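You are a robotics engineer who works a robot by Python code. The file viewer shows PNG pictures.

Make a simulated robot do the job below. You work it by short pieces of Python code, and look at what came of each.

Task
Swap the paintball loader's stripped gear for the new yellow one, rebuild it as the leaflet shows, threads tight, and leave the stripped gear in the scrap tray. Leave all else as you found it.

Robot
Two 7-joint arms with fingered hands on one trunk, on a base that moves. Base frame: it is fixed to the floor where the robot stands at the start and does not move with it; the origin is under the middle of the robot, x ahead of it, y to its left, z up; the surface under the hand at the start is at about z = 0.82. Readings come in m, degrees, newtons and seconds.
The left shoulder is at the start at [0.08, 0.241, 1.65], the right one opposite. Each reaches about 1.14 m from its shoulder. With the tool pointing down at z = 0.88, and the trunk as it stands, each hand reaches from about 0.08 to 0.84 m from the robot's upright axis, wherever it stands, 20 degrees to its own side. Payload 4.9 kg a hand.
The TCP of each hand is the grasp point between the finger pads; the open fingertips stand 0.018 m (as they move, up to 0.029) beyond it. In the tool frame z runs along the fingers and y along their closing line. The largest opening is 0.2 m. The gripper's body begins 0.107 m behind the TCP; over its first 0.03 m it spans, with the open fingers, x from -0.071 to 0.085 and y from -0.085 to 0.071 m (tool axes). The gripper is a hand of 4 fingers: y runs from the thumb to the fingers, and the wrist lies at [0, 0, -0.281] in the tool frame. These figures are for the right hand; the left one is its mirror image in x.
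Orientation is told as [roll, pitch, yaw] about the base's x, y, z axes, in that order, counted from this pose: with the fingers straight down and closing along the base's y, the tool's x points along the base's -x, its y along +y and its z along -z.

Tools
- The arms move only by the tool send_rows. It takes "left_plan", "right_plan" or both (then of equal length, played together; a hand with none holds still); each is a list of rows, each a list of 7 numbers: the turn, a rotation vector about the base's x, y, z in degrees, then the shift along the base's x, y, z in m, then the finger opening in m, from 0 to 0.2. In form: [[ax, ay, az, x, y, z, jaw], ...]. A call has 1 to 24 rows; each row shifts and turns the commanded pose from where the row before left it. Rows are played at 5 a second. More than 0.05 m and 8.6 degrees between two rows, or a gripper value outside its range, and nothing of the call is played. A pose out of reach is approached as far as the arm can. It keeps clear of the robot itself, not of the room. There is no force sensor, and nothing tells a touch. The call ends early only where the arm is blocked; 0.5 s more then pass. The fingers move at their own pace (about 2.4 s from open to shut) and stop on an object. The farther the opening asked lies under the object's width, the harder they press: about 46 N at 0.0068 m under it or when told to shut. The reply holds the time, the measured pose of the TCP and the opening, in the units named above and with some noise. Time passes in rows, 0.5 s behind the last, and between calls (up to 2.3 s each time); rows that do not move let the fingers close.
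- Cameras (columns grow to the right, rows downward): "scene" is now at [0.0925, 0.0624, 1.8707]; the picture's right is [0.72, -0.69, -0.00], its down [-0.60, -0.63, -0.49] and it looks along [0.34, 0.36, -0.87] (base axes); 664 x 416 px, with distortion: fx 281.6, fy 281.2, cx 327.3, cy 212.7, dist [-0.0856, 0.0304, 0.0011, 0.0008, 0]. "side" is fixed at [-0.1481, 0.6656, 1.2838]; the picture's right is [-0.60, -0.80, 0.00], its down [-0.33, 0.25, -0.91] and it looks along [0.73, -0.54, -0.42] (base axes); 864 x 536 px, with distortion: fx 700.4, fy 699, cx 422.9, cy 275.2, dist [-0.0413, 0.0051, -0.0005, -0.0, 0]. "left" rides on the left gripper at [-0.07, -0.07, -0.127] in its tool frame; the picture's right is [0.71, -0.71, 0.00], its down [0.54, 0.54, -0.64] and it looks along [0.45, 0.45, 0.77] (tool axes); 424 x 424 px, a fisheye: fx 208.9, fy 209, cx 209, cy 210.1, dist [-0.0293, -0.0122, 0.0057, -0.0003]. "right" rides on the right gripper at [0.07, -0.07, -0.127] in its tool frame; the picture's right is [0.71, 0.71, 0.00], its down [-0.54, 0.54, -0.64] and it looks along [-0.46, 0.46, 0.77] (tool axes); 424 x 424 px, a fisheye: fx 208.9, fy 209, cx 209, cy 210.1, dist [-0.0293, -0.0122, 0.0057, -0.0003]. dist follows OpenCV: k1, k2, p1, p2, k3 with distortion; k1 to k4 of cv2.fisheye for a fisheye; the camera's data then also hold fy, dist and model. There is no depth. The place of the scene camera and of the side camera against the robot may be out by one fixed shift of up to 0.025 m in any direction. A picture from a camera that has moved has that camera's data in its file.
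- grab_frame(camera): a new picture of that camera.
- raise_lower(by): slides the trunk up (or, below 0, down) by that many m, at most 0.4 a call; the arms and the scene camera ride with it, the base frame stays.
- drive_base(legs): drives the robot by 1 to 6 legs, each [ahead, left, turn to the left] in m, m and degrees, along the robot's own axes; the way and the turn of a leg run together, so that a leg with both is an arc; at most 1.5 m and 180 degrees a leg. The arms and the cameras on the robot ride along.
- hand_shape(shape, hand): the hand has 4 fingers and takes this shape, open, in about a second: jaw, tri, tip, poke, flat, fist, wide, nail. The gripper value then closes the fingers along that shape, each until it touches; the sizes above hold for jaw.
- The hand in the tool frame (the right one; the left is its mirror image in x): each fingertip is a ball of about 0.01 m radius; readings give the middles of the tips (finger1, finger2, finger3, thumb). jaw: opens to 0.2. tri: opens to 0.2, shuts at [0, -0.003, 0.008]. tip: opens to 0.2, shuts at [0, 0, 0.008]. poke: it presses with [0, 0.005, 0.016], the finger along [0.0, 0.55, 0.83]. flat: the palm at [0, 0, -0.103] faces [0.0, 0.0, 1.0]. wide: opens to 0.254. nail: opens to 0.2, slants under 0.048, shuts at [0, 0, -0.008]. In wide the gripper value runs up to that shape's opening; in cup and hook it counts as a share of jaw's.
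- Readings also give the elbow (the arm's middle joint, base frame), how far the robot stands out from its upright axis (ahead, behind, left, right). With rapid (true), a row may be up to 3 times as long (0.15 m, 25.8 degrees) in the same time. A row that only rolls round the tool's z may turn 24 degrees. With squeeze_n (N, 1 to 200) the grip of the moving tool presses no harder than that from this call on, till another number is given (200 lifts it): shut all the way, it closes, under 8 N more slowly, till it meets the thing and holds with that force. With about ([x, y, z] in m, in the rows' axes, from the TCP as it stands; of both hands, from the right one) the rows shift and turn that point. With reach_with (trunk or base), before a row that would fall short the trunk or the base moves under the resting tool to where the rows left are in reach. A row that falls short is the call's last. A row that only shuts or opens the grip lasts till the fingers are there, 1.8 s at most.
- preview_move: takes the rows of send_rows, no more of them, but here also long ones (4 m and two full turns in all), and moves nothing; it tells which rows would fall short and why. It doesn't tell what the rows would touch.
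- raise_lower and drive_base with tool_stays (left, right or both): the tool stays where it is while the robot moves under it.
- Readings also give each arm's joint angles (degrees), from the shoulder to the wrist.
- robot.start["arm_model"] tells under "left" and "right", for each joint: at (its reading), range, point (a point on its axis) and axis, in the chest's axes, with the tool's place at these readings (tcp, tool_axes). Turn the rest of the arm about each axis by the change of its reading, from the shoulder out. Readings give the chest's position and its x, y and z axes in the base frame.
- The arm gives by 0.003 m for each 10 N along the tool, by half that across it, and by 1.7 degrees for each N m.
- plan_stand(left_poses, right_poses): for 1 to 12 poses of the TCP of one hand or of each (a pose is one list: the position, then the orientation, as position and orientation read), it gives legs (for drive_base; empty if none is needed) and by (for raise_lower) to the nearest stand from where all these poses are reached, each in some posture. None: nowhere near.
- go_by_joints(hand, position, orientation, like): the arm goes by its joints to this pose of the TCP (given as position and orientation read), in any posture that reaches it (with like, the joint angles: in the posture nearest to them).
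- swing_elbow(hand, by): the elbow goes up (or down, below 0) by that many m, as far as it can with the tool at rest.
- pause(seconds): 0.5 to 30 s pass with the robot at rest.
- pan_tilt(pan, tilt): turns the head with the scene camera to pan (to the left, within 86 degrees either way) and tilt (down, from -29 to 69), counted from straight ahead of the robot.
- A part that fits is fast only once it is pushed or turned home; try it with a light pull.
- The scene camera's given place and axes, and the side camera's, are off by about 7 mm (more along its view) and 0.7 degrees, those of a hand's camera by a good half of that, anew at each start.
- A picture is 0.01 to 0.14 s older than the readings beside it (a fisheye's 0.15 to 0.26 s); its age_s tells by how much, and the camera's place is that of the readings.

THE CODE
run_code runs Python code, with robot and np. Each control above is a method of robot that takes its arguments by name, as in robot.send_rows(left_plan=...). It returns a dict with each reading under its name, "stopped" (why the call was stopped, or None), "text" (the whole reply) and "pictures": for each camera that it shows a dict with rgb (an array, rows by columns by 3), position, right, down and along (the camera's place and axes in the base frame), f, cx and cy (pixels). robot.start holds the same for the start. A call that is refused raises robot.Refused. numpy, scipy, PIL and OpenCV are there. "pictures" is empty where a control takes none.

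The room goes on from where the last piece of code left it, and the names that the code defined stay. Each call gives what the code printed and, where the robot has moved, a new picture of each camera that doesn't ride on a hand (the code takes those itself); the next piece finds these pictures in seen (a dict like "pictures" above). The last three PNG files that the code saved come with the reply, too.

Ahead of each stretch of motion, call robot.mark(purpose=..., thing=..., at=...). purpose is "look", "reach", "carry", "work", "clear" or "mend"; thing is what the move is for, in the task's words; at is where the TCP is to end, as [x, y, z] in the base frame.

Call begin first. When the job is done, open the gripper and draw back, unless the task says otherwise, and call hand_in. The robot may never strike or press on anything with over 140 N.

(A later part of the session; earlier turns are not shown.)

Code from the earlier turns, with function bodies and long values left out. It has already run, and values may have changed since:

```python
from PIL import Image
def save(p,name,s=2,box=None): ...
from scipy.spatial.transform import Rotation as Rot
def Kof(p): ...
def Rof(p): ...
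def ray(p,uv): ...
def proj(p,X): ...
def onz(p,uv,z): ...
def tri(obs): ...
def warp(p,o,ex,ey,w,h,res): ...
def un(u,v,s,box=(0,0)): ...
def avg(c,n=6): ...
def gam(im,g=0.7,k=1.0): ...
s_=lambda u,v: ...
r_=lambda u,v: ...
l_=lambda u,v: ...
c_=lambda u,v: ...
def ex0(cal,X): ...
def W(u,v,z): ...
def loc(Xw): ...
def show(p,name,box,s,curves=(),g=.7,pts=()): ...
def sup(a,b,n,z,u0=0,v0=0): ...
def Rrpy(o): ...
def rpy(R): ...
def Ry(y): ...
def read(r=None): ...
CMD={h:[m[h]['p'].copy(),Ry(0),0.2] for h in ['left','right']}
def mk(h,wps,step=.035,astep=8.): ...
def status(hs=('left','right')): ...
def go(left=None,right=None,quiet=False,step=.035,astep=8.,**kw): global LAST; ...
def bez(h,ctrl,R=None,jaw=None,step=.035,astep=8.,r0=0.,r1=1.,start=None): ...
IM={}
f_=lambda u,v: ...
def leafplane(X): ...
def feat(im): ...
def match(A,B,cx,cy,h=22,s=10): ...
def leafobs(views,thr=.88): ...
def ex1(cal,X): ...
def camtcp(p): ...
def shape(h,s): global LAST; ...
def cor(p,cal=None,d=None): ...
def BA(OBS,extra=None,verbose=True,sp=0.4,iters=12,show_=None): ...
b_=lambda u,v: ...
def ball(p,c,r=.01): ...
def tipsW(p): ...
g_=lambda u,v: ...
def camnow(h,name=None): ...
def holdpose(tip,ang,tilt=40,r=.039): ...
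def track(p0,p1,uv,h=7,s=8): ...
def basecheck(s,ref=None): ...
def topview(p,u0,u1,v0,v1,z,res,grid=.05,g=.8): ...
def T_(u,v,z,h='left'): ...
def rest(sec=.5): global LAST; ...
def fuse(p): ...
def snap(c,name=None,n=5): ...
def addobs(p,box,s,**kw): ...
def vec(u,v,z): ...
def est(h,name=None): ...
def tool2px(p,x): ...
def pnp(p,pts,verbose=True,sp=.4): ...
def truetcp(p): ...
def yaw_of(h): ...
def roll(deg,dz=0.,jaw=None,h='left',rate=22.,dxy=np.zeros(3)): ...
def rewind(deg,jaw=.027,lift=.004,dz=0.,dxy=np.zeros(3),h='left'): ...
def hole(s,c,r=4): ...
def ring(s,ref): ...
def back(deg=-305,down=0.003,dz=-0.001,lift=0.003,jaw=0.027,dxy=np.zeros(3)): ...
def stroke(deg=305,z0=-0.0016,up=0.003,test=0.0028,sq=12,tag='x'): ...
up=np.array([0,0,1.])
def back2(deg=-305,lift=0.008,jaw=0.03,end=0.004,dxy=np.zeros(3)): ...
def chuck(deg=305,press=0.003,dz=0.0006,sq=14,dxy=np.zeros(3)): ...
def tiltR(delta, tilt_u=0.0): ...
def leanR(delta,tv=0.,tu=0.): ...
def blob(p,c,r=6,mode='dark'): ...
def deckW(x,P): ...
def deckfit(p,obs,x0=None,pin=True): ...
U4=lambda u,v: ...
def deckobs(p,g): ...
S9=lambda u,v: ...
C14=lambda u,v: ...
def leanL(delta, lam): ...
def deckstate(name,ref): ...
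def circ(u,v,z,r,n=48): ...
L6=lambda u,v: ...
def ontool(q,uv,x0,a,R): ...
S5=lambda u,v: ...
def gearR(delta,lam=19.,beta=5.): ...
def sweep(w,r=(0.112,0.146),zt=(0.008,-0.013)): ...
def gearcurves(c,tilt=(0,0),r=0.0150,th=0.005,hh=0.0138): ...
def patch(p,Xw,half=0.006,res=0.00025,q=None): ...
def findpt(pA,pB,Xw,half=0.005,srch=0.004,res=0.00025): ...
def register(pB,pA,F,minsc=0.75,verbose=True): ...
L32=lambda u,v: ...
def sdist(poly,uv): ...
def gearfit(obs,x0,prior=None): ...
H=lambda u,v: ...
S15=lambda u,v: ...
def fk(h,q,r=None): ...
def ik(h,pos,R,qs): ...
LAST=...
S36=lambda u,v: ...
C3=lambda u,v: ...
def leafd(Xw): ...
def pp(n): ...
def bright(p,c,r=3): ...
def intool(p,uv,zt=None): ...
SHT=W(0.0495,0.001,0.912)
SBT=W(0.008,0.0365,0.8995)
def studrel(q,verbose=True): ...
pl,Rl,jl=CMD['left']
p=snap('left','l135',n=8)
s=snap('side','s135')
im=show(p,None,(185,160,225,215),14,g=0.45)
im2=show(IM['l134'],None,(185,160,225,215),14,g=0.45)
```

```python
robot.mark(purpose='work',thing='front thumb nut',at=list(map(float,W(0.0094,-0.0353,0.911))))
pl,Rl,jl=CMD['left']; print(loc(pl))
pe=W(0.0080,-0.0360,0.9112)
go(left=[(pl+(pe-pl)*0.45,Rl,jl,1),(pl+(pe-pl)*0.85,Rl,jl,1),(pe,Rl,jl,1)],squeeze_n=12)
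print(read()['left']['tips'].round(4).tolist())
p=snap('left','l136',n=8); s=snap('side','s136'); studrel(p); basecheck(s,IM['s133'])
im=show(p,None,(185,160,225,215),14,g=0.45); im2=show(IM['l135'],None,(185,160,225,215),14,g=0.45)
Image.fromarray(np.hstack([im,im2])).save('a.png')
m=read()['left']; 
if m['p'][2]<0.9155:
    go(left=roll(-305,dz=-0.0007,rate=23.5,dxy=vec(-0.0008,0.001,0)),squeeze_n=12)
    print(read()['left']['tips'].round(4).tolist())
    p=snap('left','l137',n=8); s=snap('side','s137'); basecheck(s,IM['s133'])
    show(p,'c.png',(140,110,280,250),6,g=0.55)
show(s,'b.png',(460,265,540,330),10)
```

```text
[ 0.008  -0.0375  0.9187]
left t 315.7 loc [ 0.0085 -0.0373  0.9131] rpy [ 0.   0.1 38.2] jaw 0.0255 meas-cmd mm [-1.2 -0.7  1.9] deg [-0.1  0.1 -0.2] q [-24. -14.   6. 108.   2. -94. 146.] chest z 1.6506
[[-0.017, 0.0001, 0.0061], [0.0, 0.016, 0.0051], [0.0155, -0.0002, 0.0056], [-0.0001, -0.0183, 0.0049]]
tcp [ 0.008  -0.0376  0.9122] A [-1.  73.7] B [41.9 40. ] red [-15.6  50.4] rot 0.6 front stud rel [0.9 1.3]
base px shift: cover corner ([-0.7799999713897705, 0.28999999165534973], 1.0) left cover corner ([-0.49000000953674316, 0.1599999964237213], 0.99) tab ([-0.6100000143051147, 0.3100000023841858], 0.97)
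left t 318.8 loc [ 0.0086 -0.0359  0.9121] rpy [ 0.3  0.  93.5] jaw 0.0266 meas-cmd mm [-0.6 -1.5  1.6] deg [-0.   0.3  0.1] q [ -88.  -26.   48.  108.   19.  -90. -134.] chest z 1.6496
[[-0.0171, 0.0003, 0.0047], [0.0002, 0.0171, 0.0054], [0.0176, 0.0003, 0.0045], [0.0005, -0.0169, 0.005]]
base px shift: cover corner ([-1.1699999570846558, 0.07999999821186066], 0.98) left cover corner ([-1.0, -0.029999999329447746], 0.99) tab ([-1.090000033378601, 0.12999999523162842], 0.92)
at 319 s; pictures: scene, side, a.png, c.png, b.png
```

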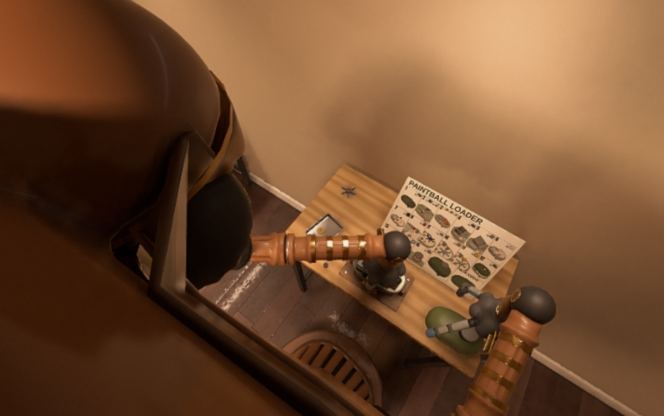

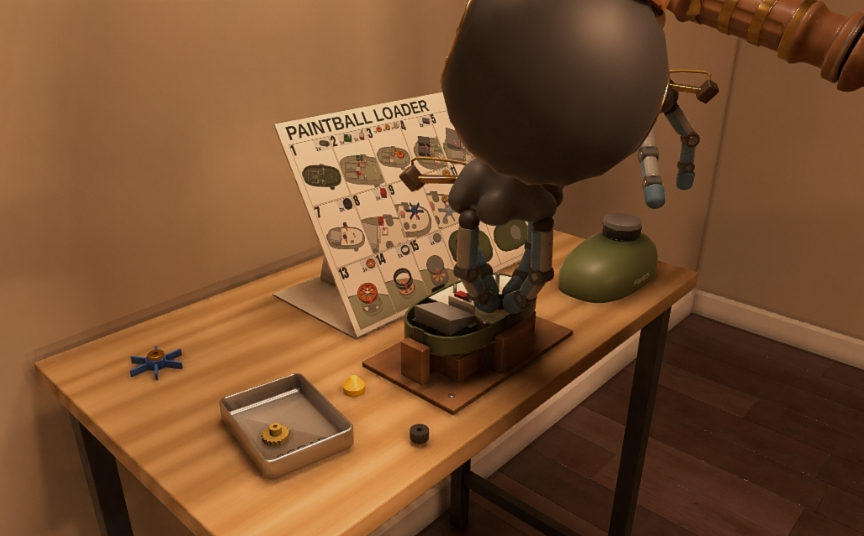

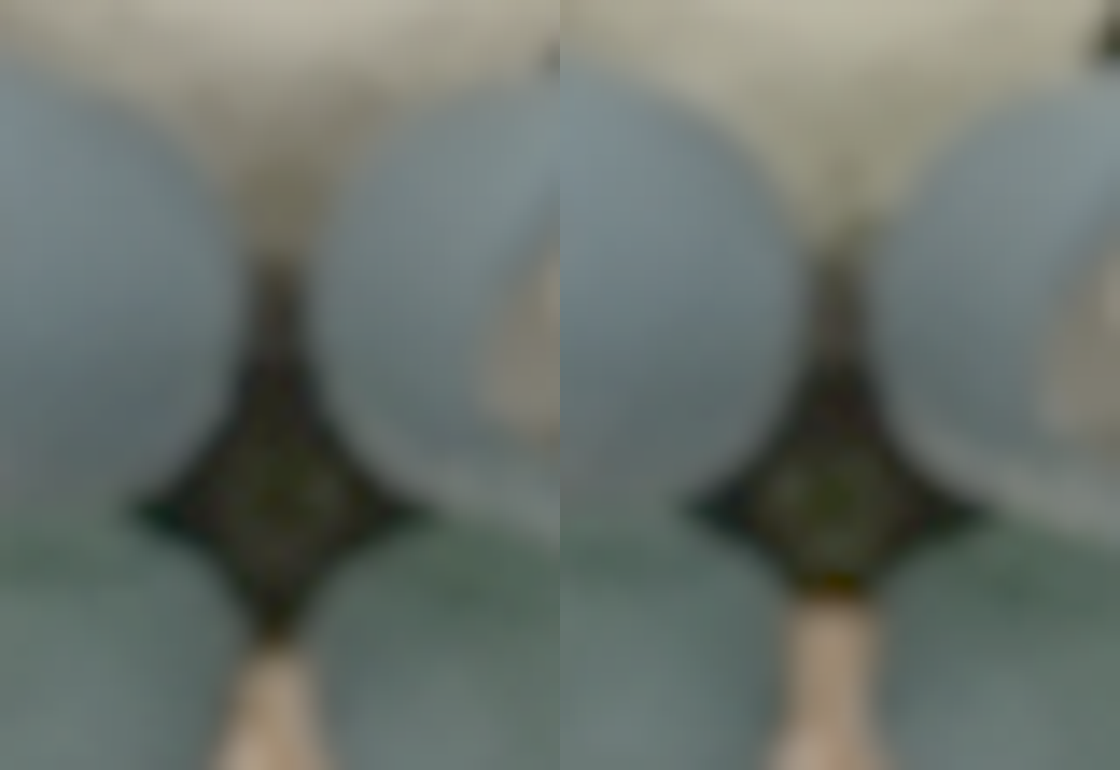

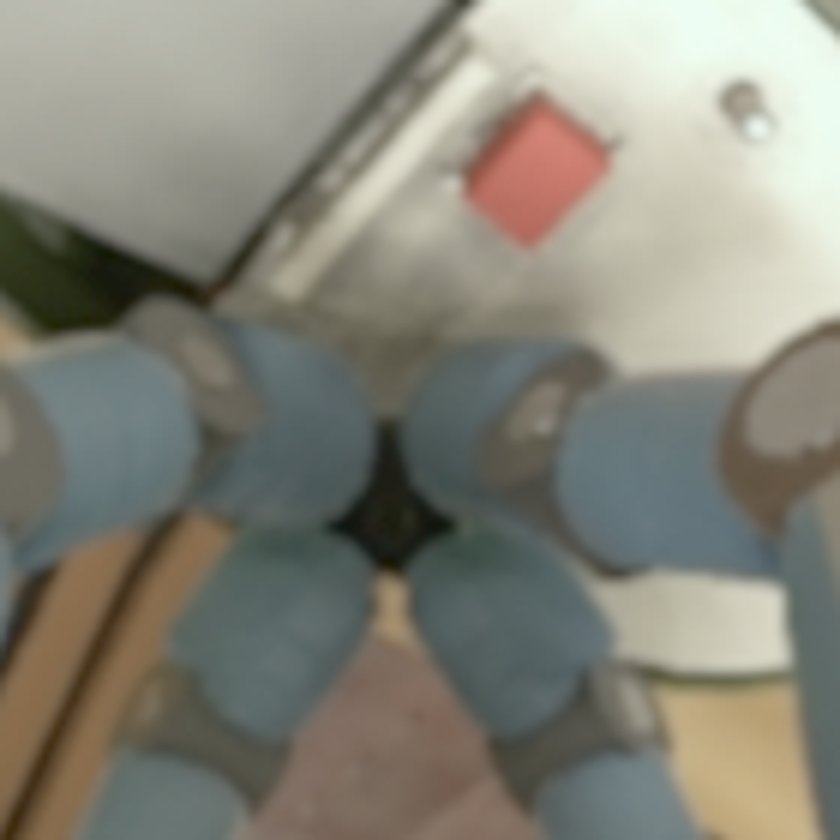

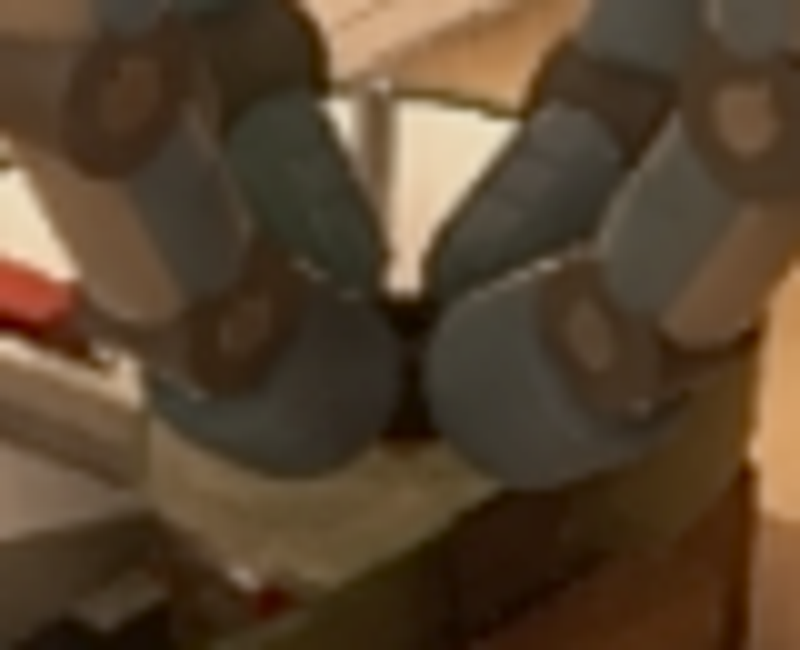

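```python
pl,Rl,jl=CMD['left']; print(loc(pl))
go(left=[(pl,Rl,0.031,1),(pl+up*0.004,Rl,0.031,1)],squeeze_n=12)
p=snap('left','l138',n=8); s=snap('side','s138',n=8); basecheck(s,IM['s133'])
print([k for k in IM if k.startswith('s') and k[1:].rstrip('ab').isdigit() and 55<int(k[1:].rstrip('ab'))<76], [k for k in IM if not k[1:].isdigit()])
ims=[show(IM[n],None,(480,280,520,320),10,g=0.5) for n in ['s138']+[k for k in ('s66','s68','s27','s74') if k in IM]]
Image.fromarray(np.hstack(ims)).save('b.png')
ims=[show(IM[n],None,(180,170,230,220),9,g=0.5) for n in ['l138','l66','l68']]
Image.fromarray(np.hstack(ims)).save('a.png')
print(LAST['left_elbow'] if 'left_elbow' in LAST else [k for k in LAST])
```

```text
[ 0.0072 -0.035   0.9105]
left t 320.1 loc [ 0.007  -0.0339  0.9139] rpy [ 0.2 -0.  93.6] jaw 0.0296 meas-cmd mm [ 1.1  0.4 -0.6] deg [-0.   0.2  0.2] q [ -88.  -26.   48.  108.   19.  -90. -134.] chest z 1.6496
base px shift: cover corner ([-0.9599999785423279, 0.14000000059604645], 0.98) left cover corner ([-0.9800000190734863, -0.019999999552965164], 0.99) tab ([-1.0, 0.12999999523162842], 0.89)
['s60', 's61', 's62', 's63', 's64', 's65', 's66', 's67a', 's67b', 's68', 's69a', 's69b', 's72', 's73', 's74', 's75'] ['l29b', 's67a', 's67b', 's69a', 's69b', 's87_0', 's87_1', 's87_2']
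[0.1051, 0.4175, 1.2331]
at 320 s; pictures: scene, side, b.png, a.png
```

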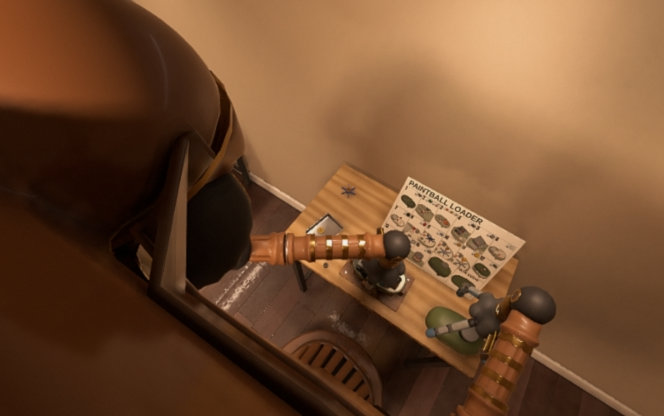

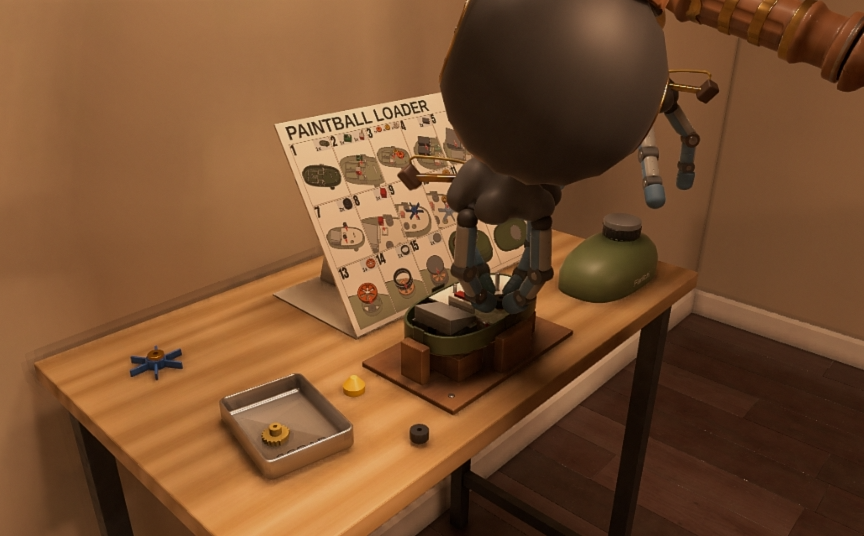

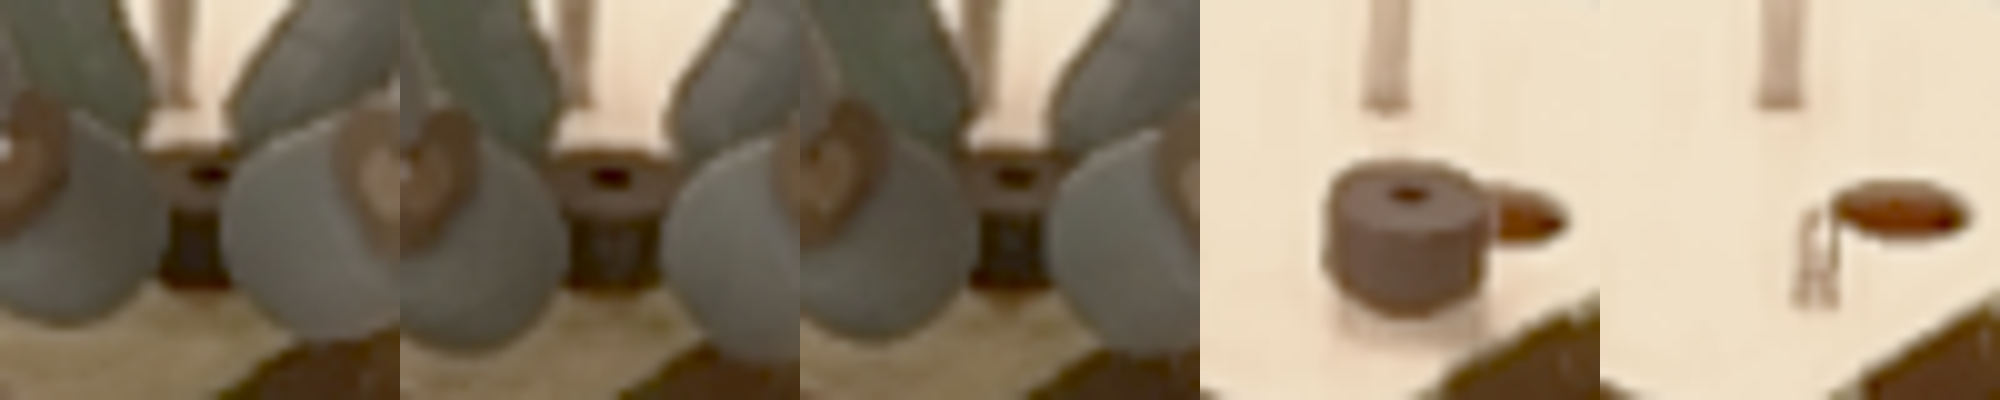

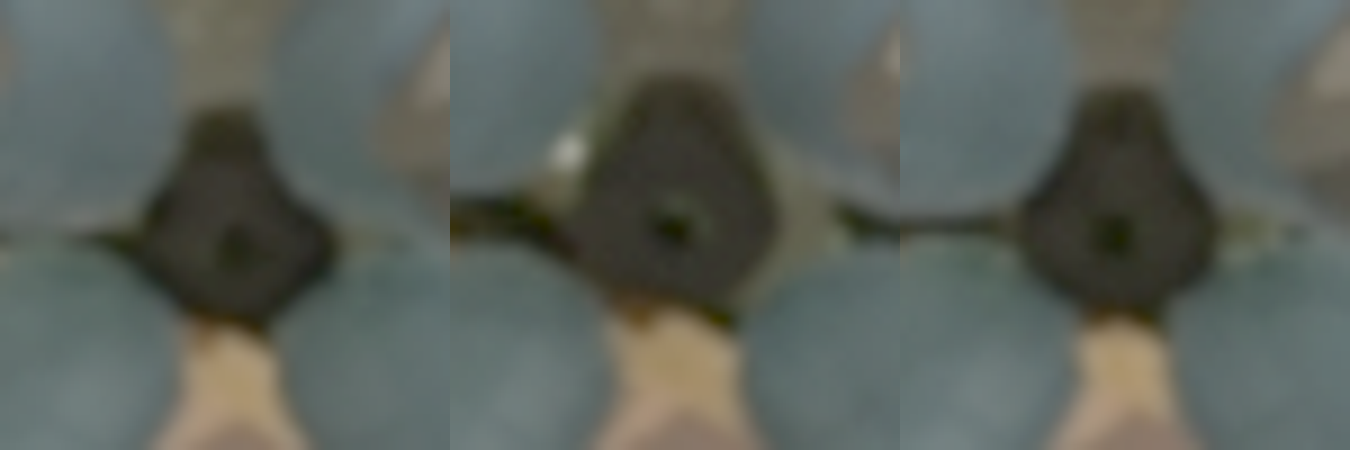

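```python
def nutturn(zg,xy,tag,deg=305,jaw=0.031,lift=0.004,sq=12,rew=True,dz=-0.0007,side_px=(500.3,297.3),rel=True):
    pl,Rl,jl=CMD['left']; pg=W(xy[0],xy[1],zg)
    w=[]
    if rew:
        w=roll(deg-10,jaw=jaw,rate=23.5,dxy=vec(*(loc(pg)-loc(pl))[:2],0)); Rg=Rot.from_rotvec([0,0,deg],degrees=True).as_matrix()@Rl
    else: Rg=Rl
    w+=[(pg+up*0.0005,Rg,jaw,1),(pg,Rg,0.008,1),(pg,Rg,0.008,1)]
    go(left=w,squeeze_n=sq,quiet=True)
    t=read()['left']['tips']; r=np.linalg.norm(t[:,:2],axis=1); print('grip r',r.round(4),'z',t[:,2]); status(['left'])
    if r.mean()<0.0150 or r.mean()>0.0195: raise RuntimeError('odd grip')
    go(left=roll(-deg,dz=dz,rate=23.5),quiet=True)
    t=read()['left']['tips']; print('end tips',t.round(4).tolist()); status(['left'])
    if rel:
        pl,Rl,jl=CMD['left']; go(left=[(pl,Rl,jaw,1),(pl+up*lift,Rl,jaw,1)],quiet=True)
    s=snap('side','s'+tag,n=8); p=snap('left','l'+tag,n=6); basecheck(s,IM['s138']); print('hole',hole(s,side_px).round(2))
    return s,p
print(hole(IM['s138'],(500.3,297)),hole(IM['s66'],(500.3,297)),hole(IM['s68'],(500.3,297)),hole(IM['s27'],(500.3,298.9)))
s,p=nutturn(0.9100,(0.0070,-0.0350),'139')
ims=[show(IM[n],None,(480,280,520,320),10,g=0.5) for n in ['s138','s139','s27']]
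Image.fromarray(np.hstack(ims)).save('b.png')
```

```text
[500.6394 296.7758] [500.5388 297.3755] [501.2182 297.1318] [500.421  298.9505]
Traceback (most recent call last):
  File "code162", line 18, in <module>
    s,p=nutturn(0.9100,(0.0070,-0.0350),'139')
        ~~~~~~~^^^^^^^^^^^^^^^^^^^^^^^^^^^^^^^
  File "code162", line 8, in nutturn
    go(left=w,squeeze_n=sq,quiet=True)
    ~~^^^^^^^^^^^^^^^^^^^^^^^^^^^^^^^^
  File "code9", line 34, in go
    LAST=robot.send_rows(**{h+'_plan':v[0][i:i+24] for h,v in pl.items()},**kw)
Refused: row 14 steps farther than a row can; nothing moved
at 320 s; pictures: scene, side
```

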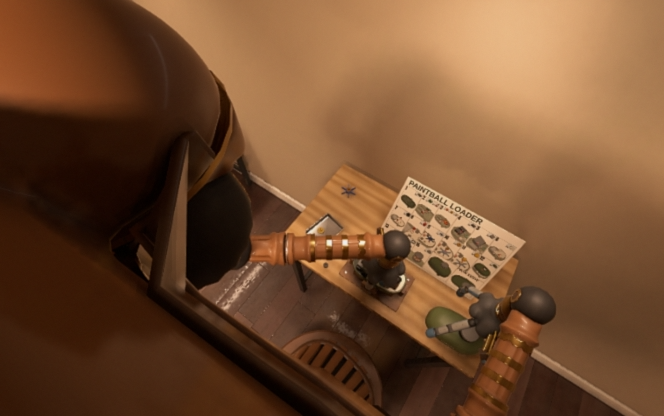

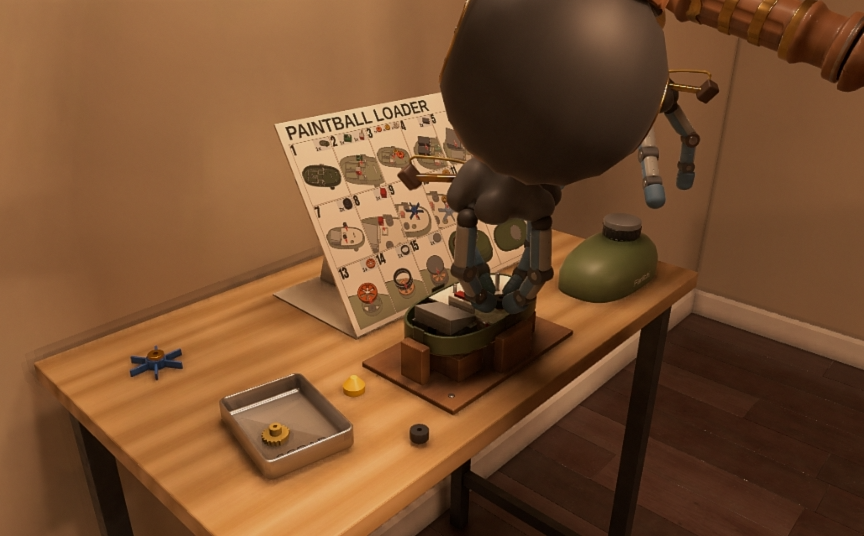

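```python
def nutturn(zg,xy,tag,deg=305,jaw=0.031,lift=0.004,sq=12,rew=True,dz=-0.0007,side_px=(500.3,297.3),rel=True):
    pl,Rl,jl=CMD['left']; pg=W(xy[0],xy[1],zg)
    w=[]
    if rew:
        w=roll(deg-8,jaw=jaw,rate=23.5); Rg=Rot.from_rotvec([0,0,deg],degrees=True).as_matrix()@Rl
    else: Rg=Rl
    w+=[(pg+up*0.0005,Rg,jaw,1),(pg,Rg,0.008,1),(pg,Rg,0.008,1)]
    go(left=w,squeeze_n=sq,quiet=True)
    t=read()['left']['tips']; r=np.linalg.norm(t[:,:2],axis=1); print('grip r',r.round(4),'z',t[:,2]); status(['left'])
    if r.mean()<0.0150 or r.mean()>0.0195: raise RuntimeError('odd grip')
    go(left=roll(-deg,dz=dz,rate=23.5),quiet=True)
    t=read()['left']['tips']; print('end tips',t.round(4).tolist()); status(['left'])
    if rel:
        pl,Rl,jl=CMD['left']; go(left=[(pl,Rl,jaw,1),(pl+up*lift,Rl,jaw,1)],quiet=True)
    s=snap('side','s'+tag,n=8); p=snap('left','l'+tag,n=6); basecheck(s,IM['s138']); print('hole',hole(s,side_px).round(2))
    return s,p
s,p=nutturn(0.9100,(0.0070,-0.0350),'139')
ims=[show(IM[n],None,(480,280,520,320),10,g=0.5) for n in ['s138','s139','s27']]
Image.fromarray(np.hstack(ims)).save('b.png')
```

```text
grip r [0.0163 0.0158 0.0187 0.021 ] z [0.005  0.0041 0.0056 0.004 ]
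left t 324.3 loc [ 0.0053 -0.035   0.9112] rpy [ 0.2  0.1 38.7] jaw 0.0298 meas-cmd mm [-0.3  1.7  1.2] deg [0.1 0.2 0.3] q [-23. -14.   6. 108.   1. -94. 146.] chest z 1.6499
end tips [[-0.0163, -0.0007, 0.005], [-0.0002, 0.0169, 0.0037], [0.0182, 0.0009, 0.0054], [-0.0004, -0.0176, 0.0049]]
left t 327.6 loc [ 0.0068 -0.035   0.9092] rpy [ 0.3  0.1 93.1] jaw 0.0283 meas-cmd mm [ 0.   0.2 -0.1] deg [-0.1  0.3 -0.3] q [ -87.  -26.   48.  107.   19.  -89. -134.] chest z 1.65
base px shift: cover corner ([-1.8700000047683716, -0.8899999856948853], 1.0) left cover corner ([-0.20999999344348907, -1.0099999904632568], 0.97) tab ([-1.0299999713897705, -0.36000001430511475], 0.97)
hole [500.86 297.22]
at 328 s; pictures: scene, side, b.png
```

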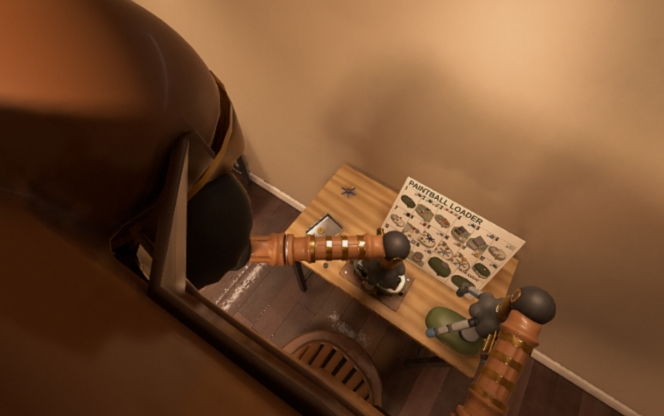

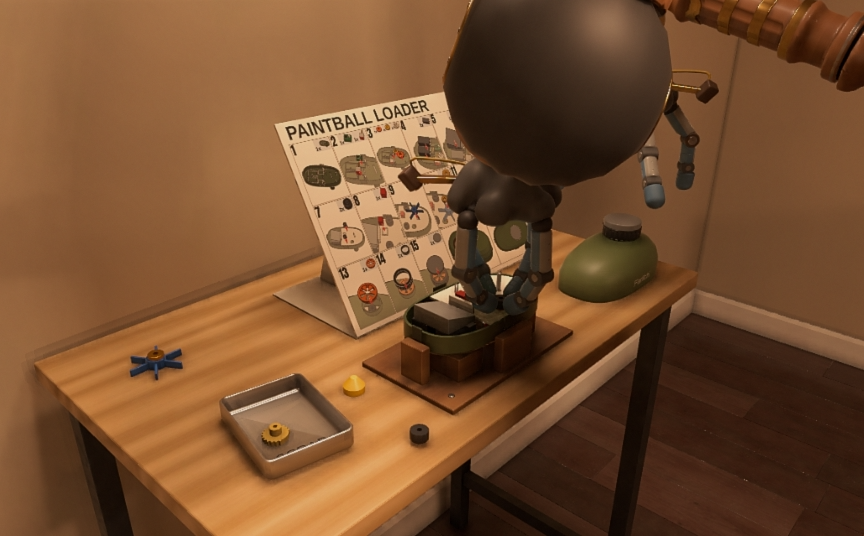

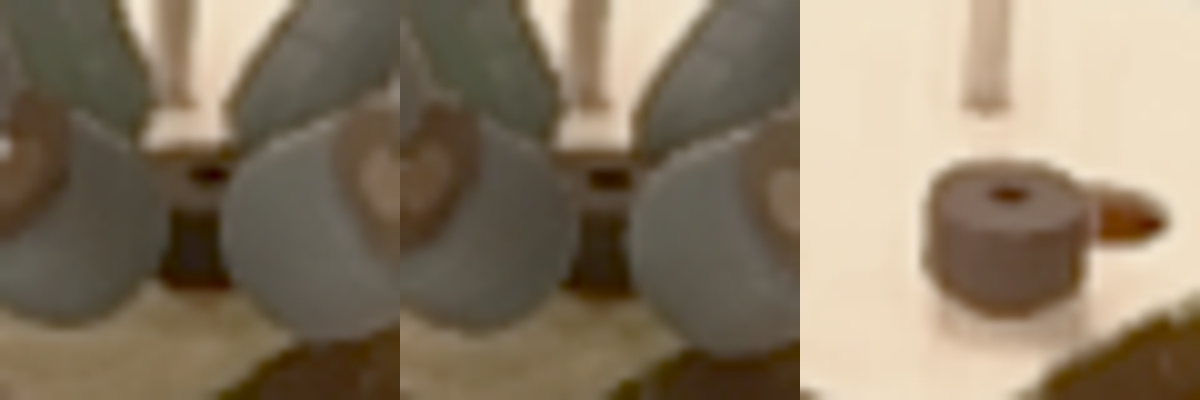

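```python
s,p=nutturn(0.9098,(0.0082,-0.0350),'140',lift=0.0045)
s,p=nutturn(0.9092,(0.0082,-0.0350),'141',lift=0.005,side_px=(500.6,298))
ims=[show(IM[n],None,(480,280,520,320),10,g=0.5) for n in ['s139','s140','s141','s27']]
Image.fromarray(np.hstack(ims)).save('b.png')
```

```text
grip r [0.017  0.0177 0.0188 0.0195] z [0.0054 0.0049 0.0053 0.006 ]
left t 332.6 loc [ 0.0073 -0.0347  0.9089] rpy [ 0.2  0.2 38.3] jaw 0.0290 meas-cmd mm [ 0.1  1.  -0.9] deg [ 0.   0.3 -0.1] q [-24. -14.   6. 107.   2. -94. 146.] chest z 1.6491
end tips [[-0.0154, 0.0013, 0.0038], [-0.0004, 0.0178, 0.0035], [0.0188, 0.0006, 0.0053], [-0.0001, -0.0165, 0.0038]]
left t 335.7 loc [ 0.0072 -0.0353  0.9082] rpy [ 0.3 -0.1 93.2] jaw 0.0297 meas-cmd mm [-0.5  0.9 -0.9] deg [ 0.1  0.3 -0.2] q [ -86.  -25.   47.  107.   18.  -90. -136.] chest z 1.6495
base px shift: cover corner ([-1.5499999523162842, -0.9100000262260437], 1.0) left cover corner ([0.019999999552965164, -1.0099999904632568], 0.97) tab ([-0.8999999761581421, -0.38999998569488525], 0.97)
hole [500.93 297.17]
grip r [0.0163 0.0174 0.0184 0.0175] z [0.004  0.0044 0.0053 0.0056]
left t 340.9 loc [ 0.0073 -0.0342  0.9089] rpy [-0.1  0.1 38.9] jaw 0.0286 meas-cmd mm [ 0.6  1.  -0.3] deg [-0.1  0.   0.5] q [-22. -14.   5. 107.   1. -94. 146.] chest z 1.6492
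end tips [[-0.0148, 0.0021, 0.0031], [-0.0016, 0.0165, 0.0038], [0.02, 0.0005, 0.0059], [0.0004, -0.0175, 0.0056]]
left t 344.1 loc [ 0.007  -0.0359  0.907 ] rpy [ 0.2 -0.1 93.3] jaw 0.0293 meas-cmd mm [-1.1  1.  -1.5] deg [ 0.1  0.2 -0.1] q [ -84.  -25.   46.  107.   18.  -90. -136.] chest z 1.6484
base px shift: cover corner ([-1.4600000381469727, -0.8999999761581421], 1.0) left cover corner ([-0.009999999776482582, -0.9800000190734863], 0.97) tab ([-0.75, -0.4000000059604645], 0.97)
hole [500.91 297.19]
at 345 s; pictures: scene, side, b.png
```

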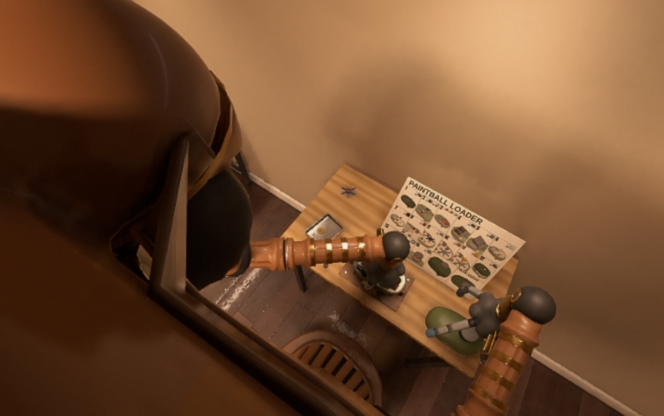

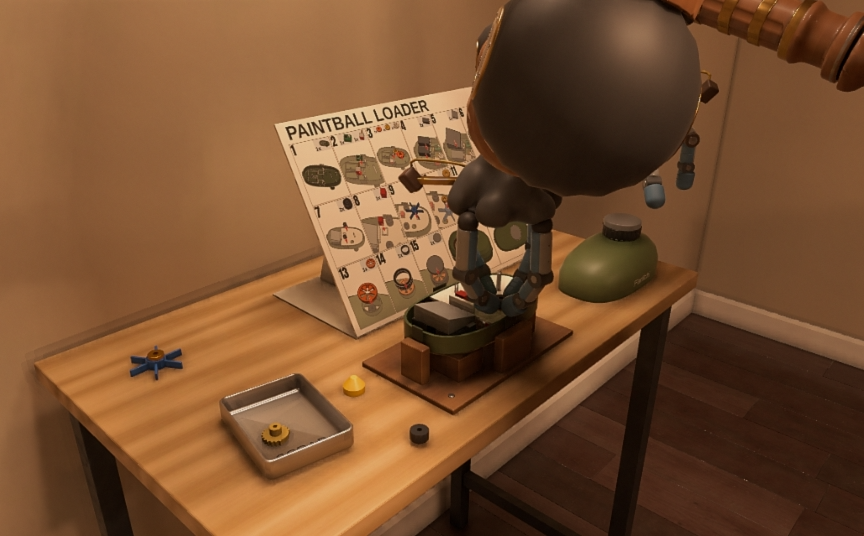

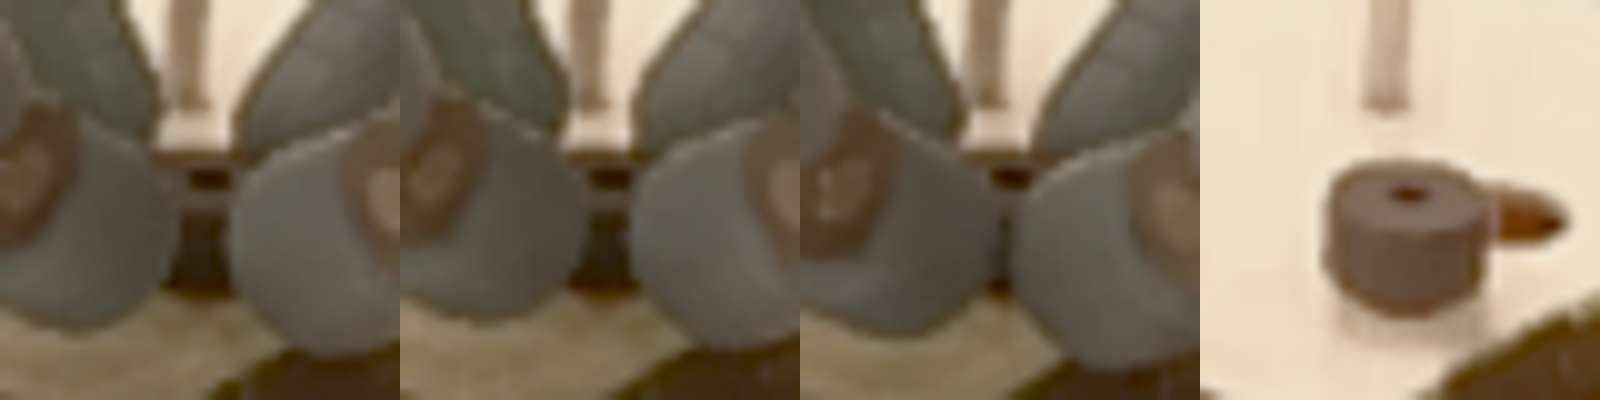

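```python
a=show(IM['s133'],None,(395,265,550,385),5,g=0.55); b=show(IM['s141'],None,(395,265,550,385),5,g=0.55)
Image.fromarray(np.hstack([a,b])).save('a.png')
ims=[show(IM[n],None,(110,70,300,260),3.3,g=0.6) for n in ['l138','l139','l141']]
Image.fromarray(np.hstack(ims)).save('b.png')
ims=[show(IM[n],None,(180,170,230,220),8,g=0.45) for n in ['l138','l139','l140','l141']]
Image.fromarray(np.hstack(ims)).save('c.png')
for n in ['s137','s138','s139','s140','s141']:
    print(n,[ (uv,np.round(track(IM['s133'],IM[n],uv,h=5,s=4)[0],2).tolist()) for uv in [(449,320),(416,305),(422,331),(407,322),(470,339),(450,351),(433,299),(507,324)] if track(IM['s133'],IM[n],uv,h=5,s=4)[0] is not None])
```

```text
s137 [((449, 320), [-1.01, 0.17]), ((416, 305), [-0.95, -0.02]), ((422, 331), [-1.27, -0.02]), ((407, 322), [-1.04, 0.02]), ((470, 339), [-0.85, -0.03]), ((450, 351), [-1.39, 0.0]), ((433, 299), [-0.67, -0.03]), ((507, 324), [-1.31, 0.68])]
s138 [((449, 320), [-1.05, 0.17]), ((416, 305), [-0.93, -0.01]), ((422, 331), [-1.26, -0.02]), ((407, 322), [-1.06, 0.02]), ((470, 339), [-0.77, 0.01]), ((450, 351), [-1.41, -0.01]), ((433, 299), [-0.68, -0.02]), ((507, 324), [-1.28, 0.68])]
s139 [((449, 320), [-2.96, -0.76]), ((416, 305), [-1.09, -1.17]), ((422, 331), [-3.39, -1.55]), ((407, 322), [-1.42, -0.85]), ((470, 339), [-3.5, -0.46]), ((450, 351), [-2.07, -0.86]), ((433, 299), [0.29, -1.0]), ((507, 324), [-3.45, 2.28])]
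s140 [((449, 320), [-2.6, -0.74]), ((416, 305), [-0.96, -1.09]), ((422, 331), [-2.69, -1.28]), ((407, 322), [-1.34, -0.9]), ((470, 339), [-3.37, -0.49]), ((433, 299), [0.39, -0.94]), ((507, 324), [-2.42, 1.52])]
s141 [((449, 320), [-2.53, -0.75]), ((416, 305), [-0.97, -1.06]), ((422, 331), [-2.64, -1.29]), ((407, 322), [-1.31, -0.92]), ((470, 339), [-3.28, -0.48]), ((433, 299), [0.35, -0.89]), ((507, 324), [-2.07, 1.18])]
at 345 s; pictures: a.png, b.png, c.png
```

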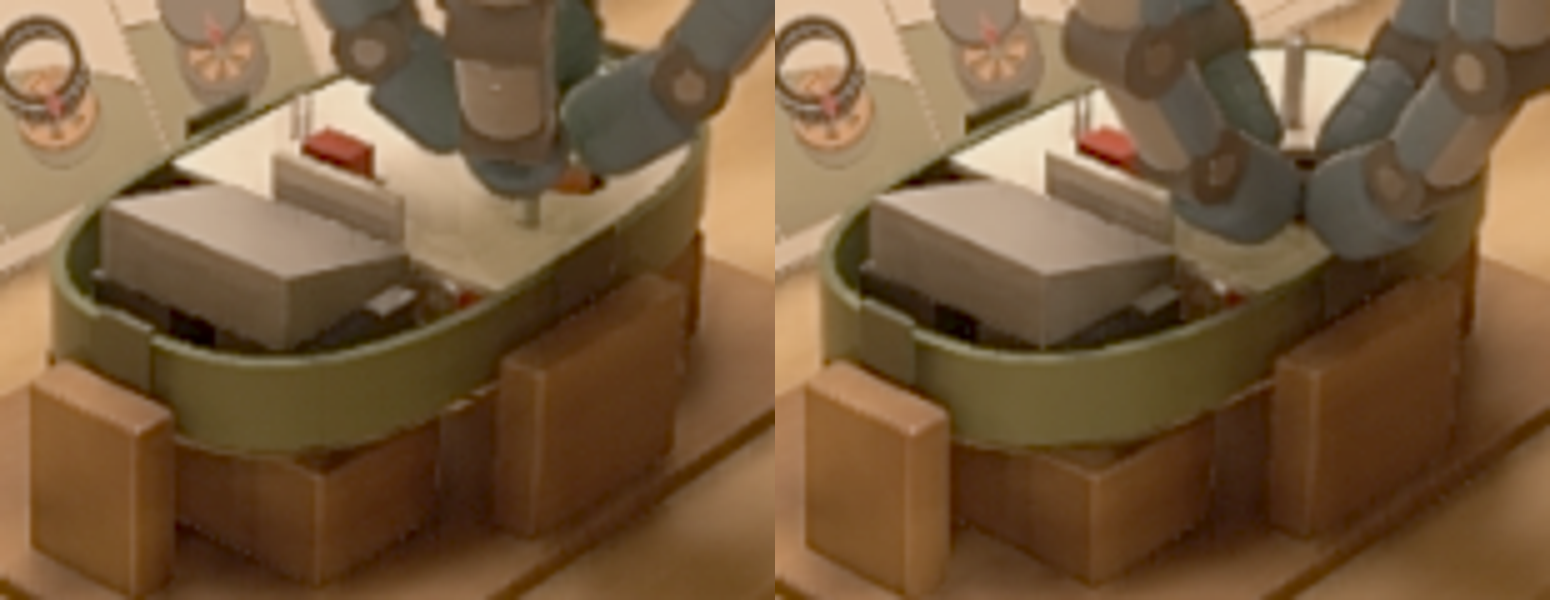

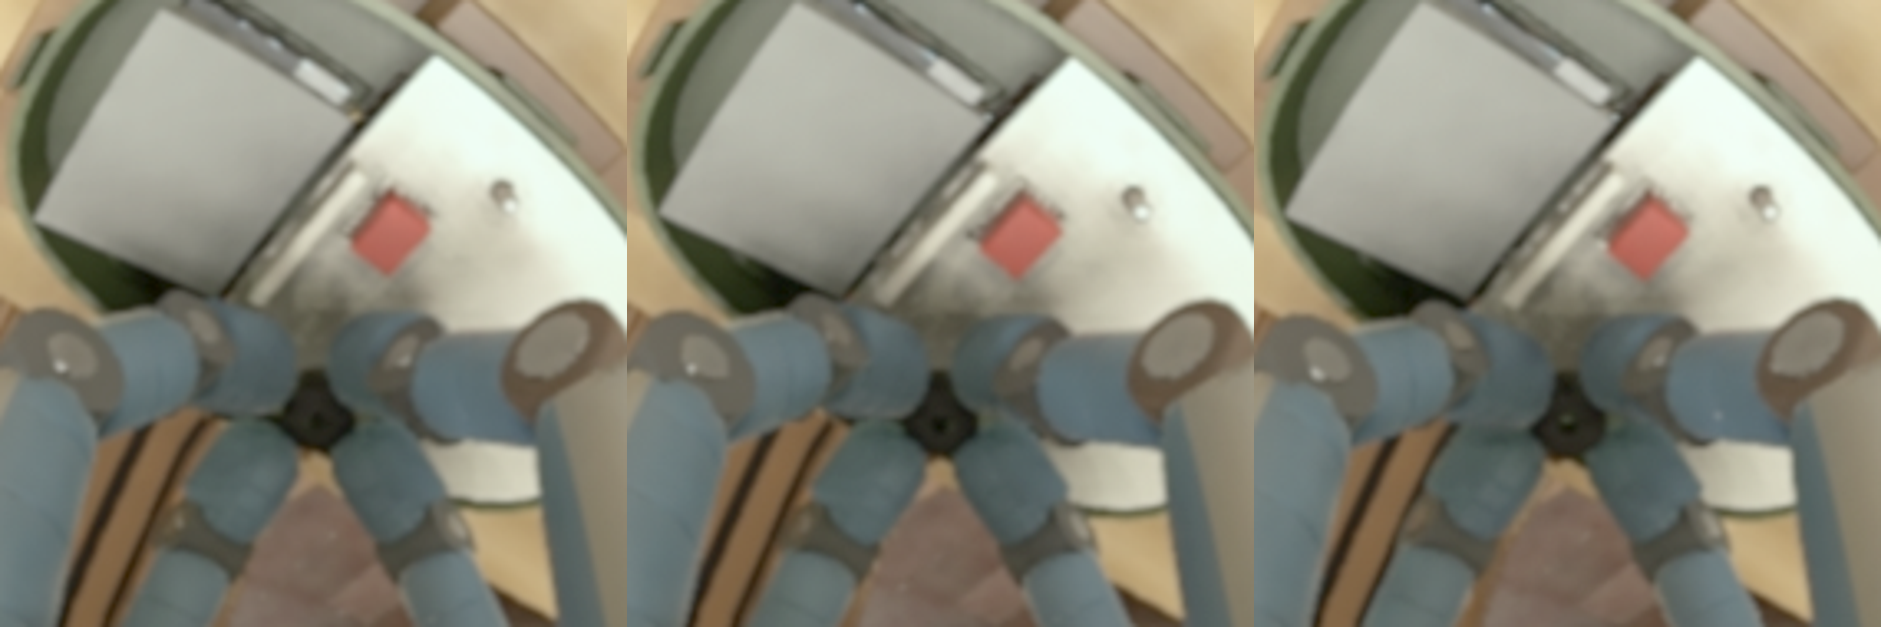

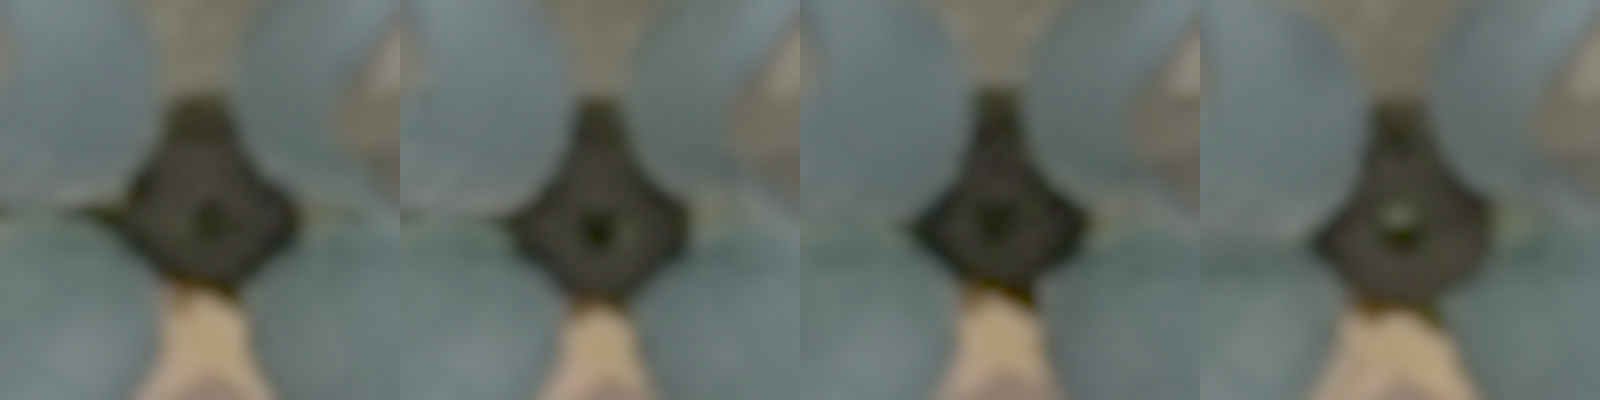

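```python
robot.mark(purpose='mend',thing='front thumb nut',at=list(map(float,W(0.008,-0.035,0.915))))
pl,Rl,jl=CMD['left']; print(loc(pl))
pg=W(0.0082,-0.0350,0.9118)
go(left=[(pg,Rl,0.024,1),(pg,Rl,0.008,1),(pg,Rl,0.008,1)],squeeze_n=12)
print(read()['left']['tips'].round(4).tolist())
s0_=snap('side','s142',n=8)
go(left=[(pg+up*0.0035,Rl,0.008,1)])
print(read()['left']['tips'].round(4).tolist())
s=snap('side','s143',n=8); p=snap('left','l143',n=6); basecheck(s,s0_)
ims=[show(IM[n],None,(475,275,525,330),10,g=0.5) for n in ['s141','s142','s143']]
Image.fromarray(np.hstack(ims)).save('b.png')
```

```text
[ 0.0082 -0.035   0.9135]
left t 346.2 loc [ 0.0076 -0.0359  0.9097] rpy [-0.1  0.  93.8] jaw 0.0262 meas-cmd mm [-1.   0.4 -2.1] deg [ 0.  -0.1  0.4] q [ -84.  -25.   46.  108.   18.  -90. -136.] chest z 1.6491
[[-0.0172, 0.0001, 0.0049], [-0.0005, 0.0187, 0.0048], [0.0186, -0.0012, 0.0059], [0.0, -0.0189, 0.0044]]
left t 346.9 loc [ 0.0076 -0.0343  0.9128] rpy [ 0.   0.  93.8] jaw 0.0268 meas-cmd mm [ 0.6  0.7 -2.5] deg [0.  0.  0.4] q [ -84.  -25.   46.  108.   18.  -90. -136.] chest z 1.649
[[-0.0172, 0.0001, 0.0049], [-0.0005, 0.0187, 0.0048], [0.0174, 0.0005, 0.0055], [0.0004, -0.0167, 0.0051]]
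base px shift: cover corner ([-1.350000023841858, -2.0], 0.99) left cover corner ([-0.3199999928474426, -0.5299999713897705], 0.97) tab ([-0.7699999809265137, -2.0199999809265137], 0.94)
at 347 s; pictures: scene, side, b.png
```

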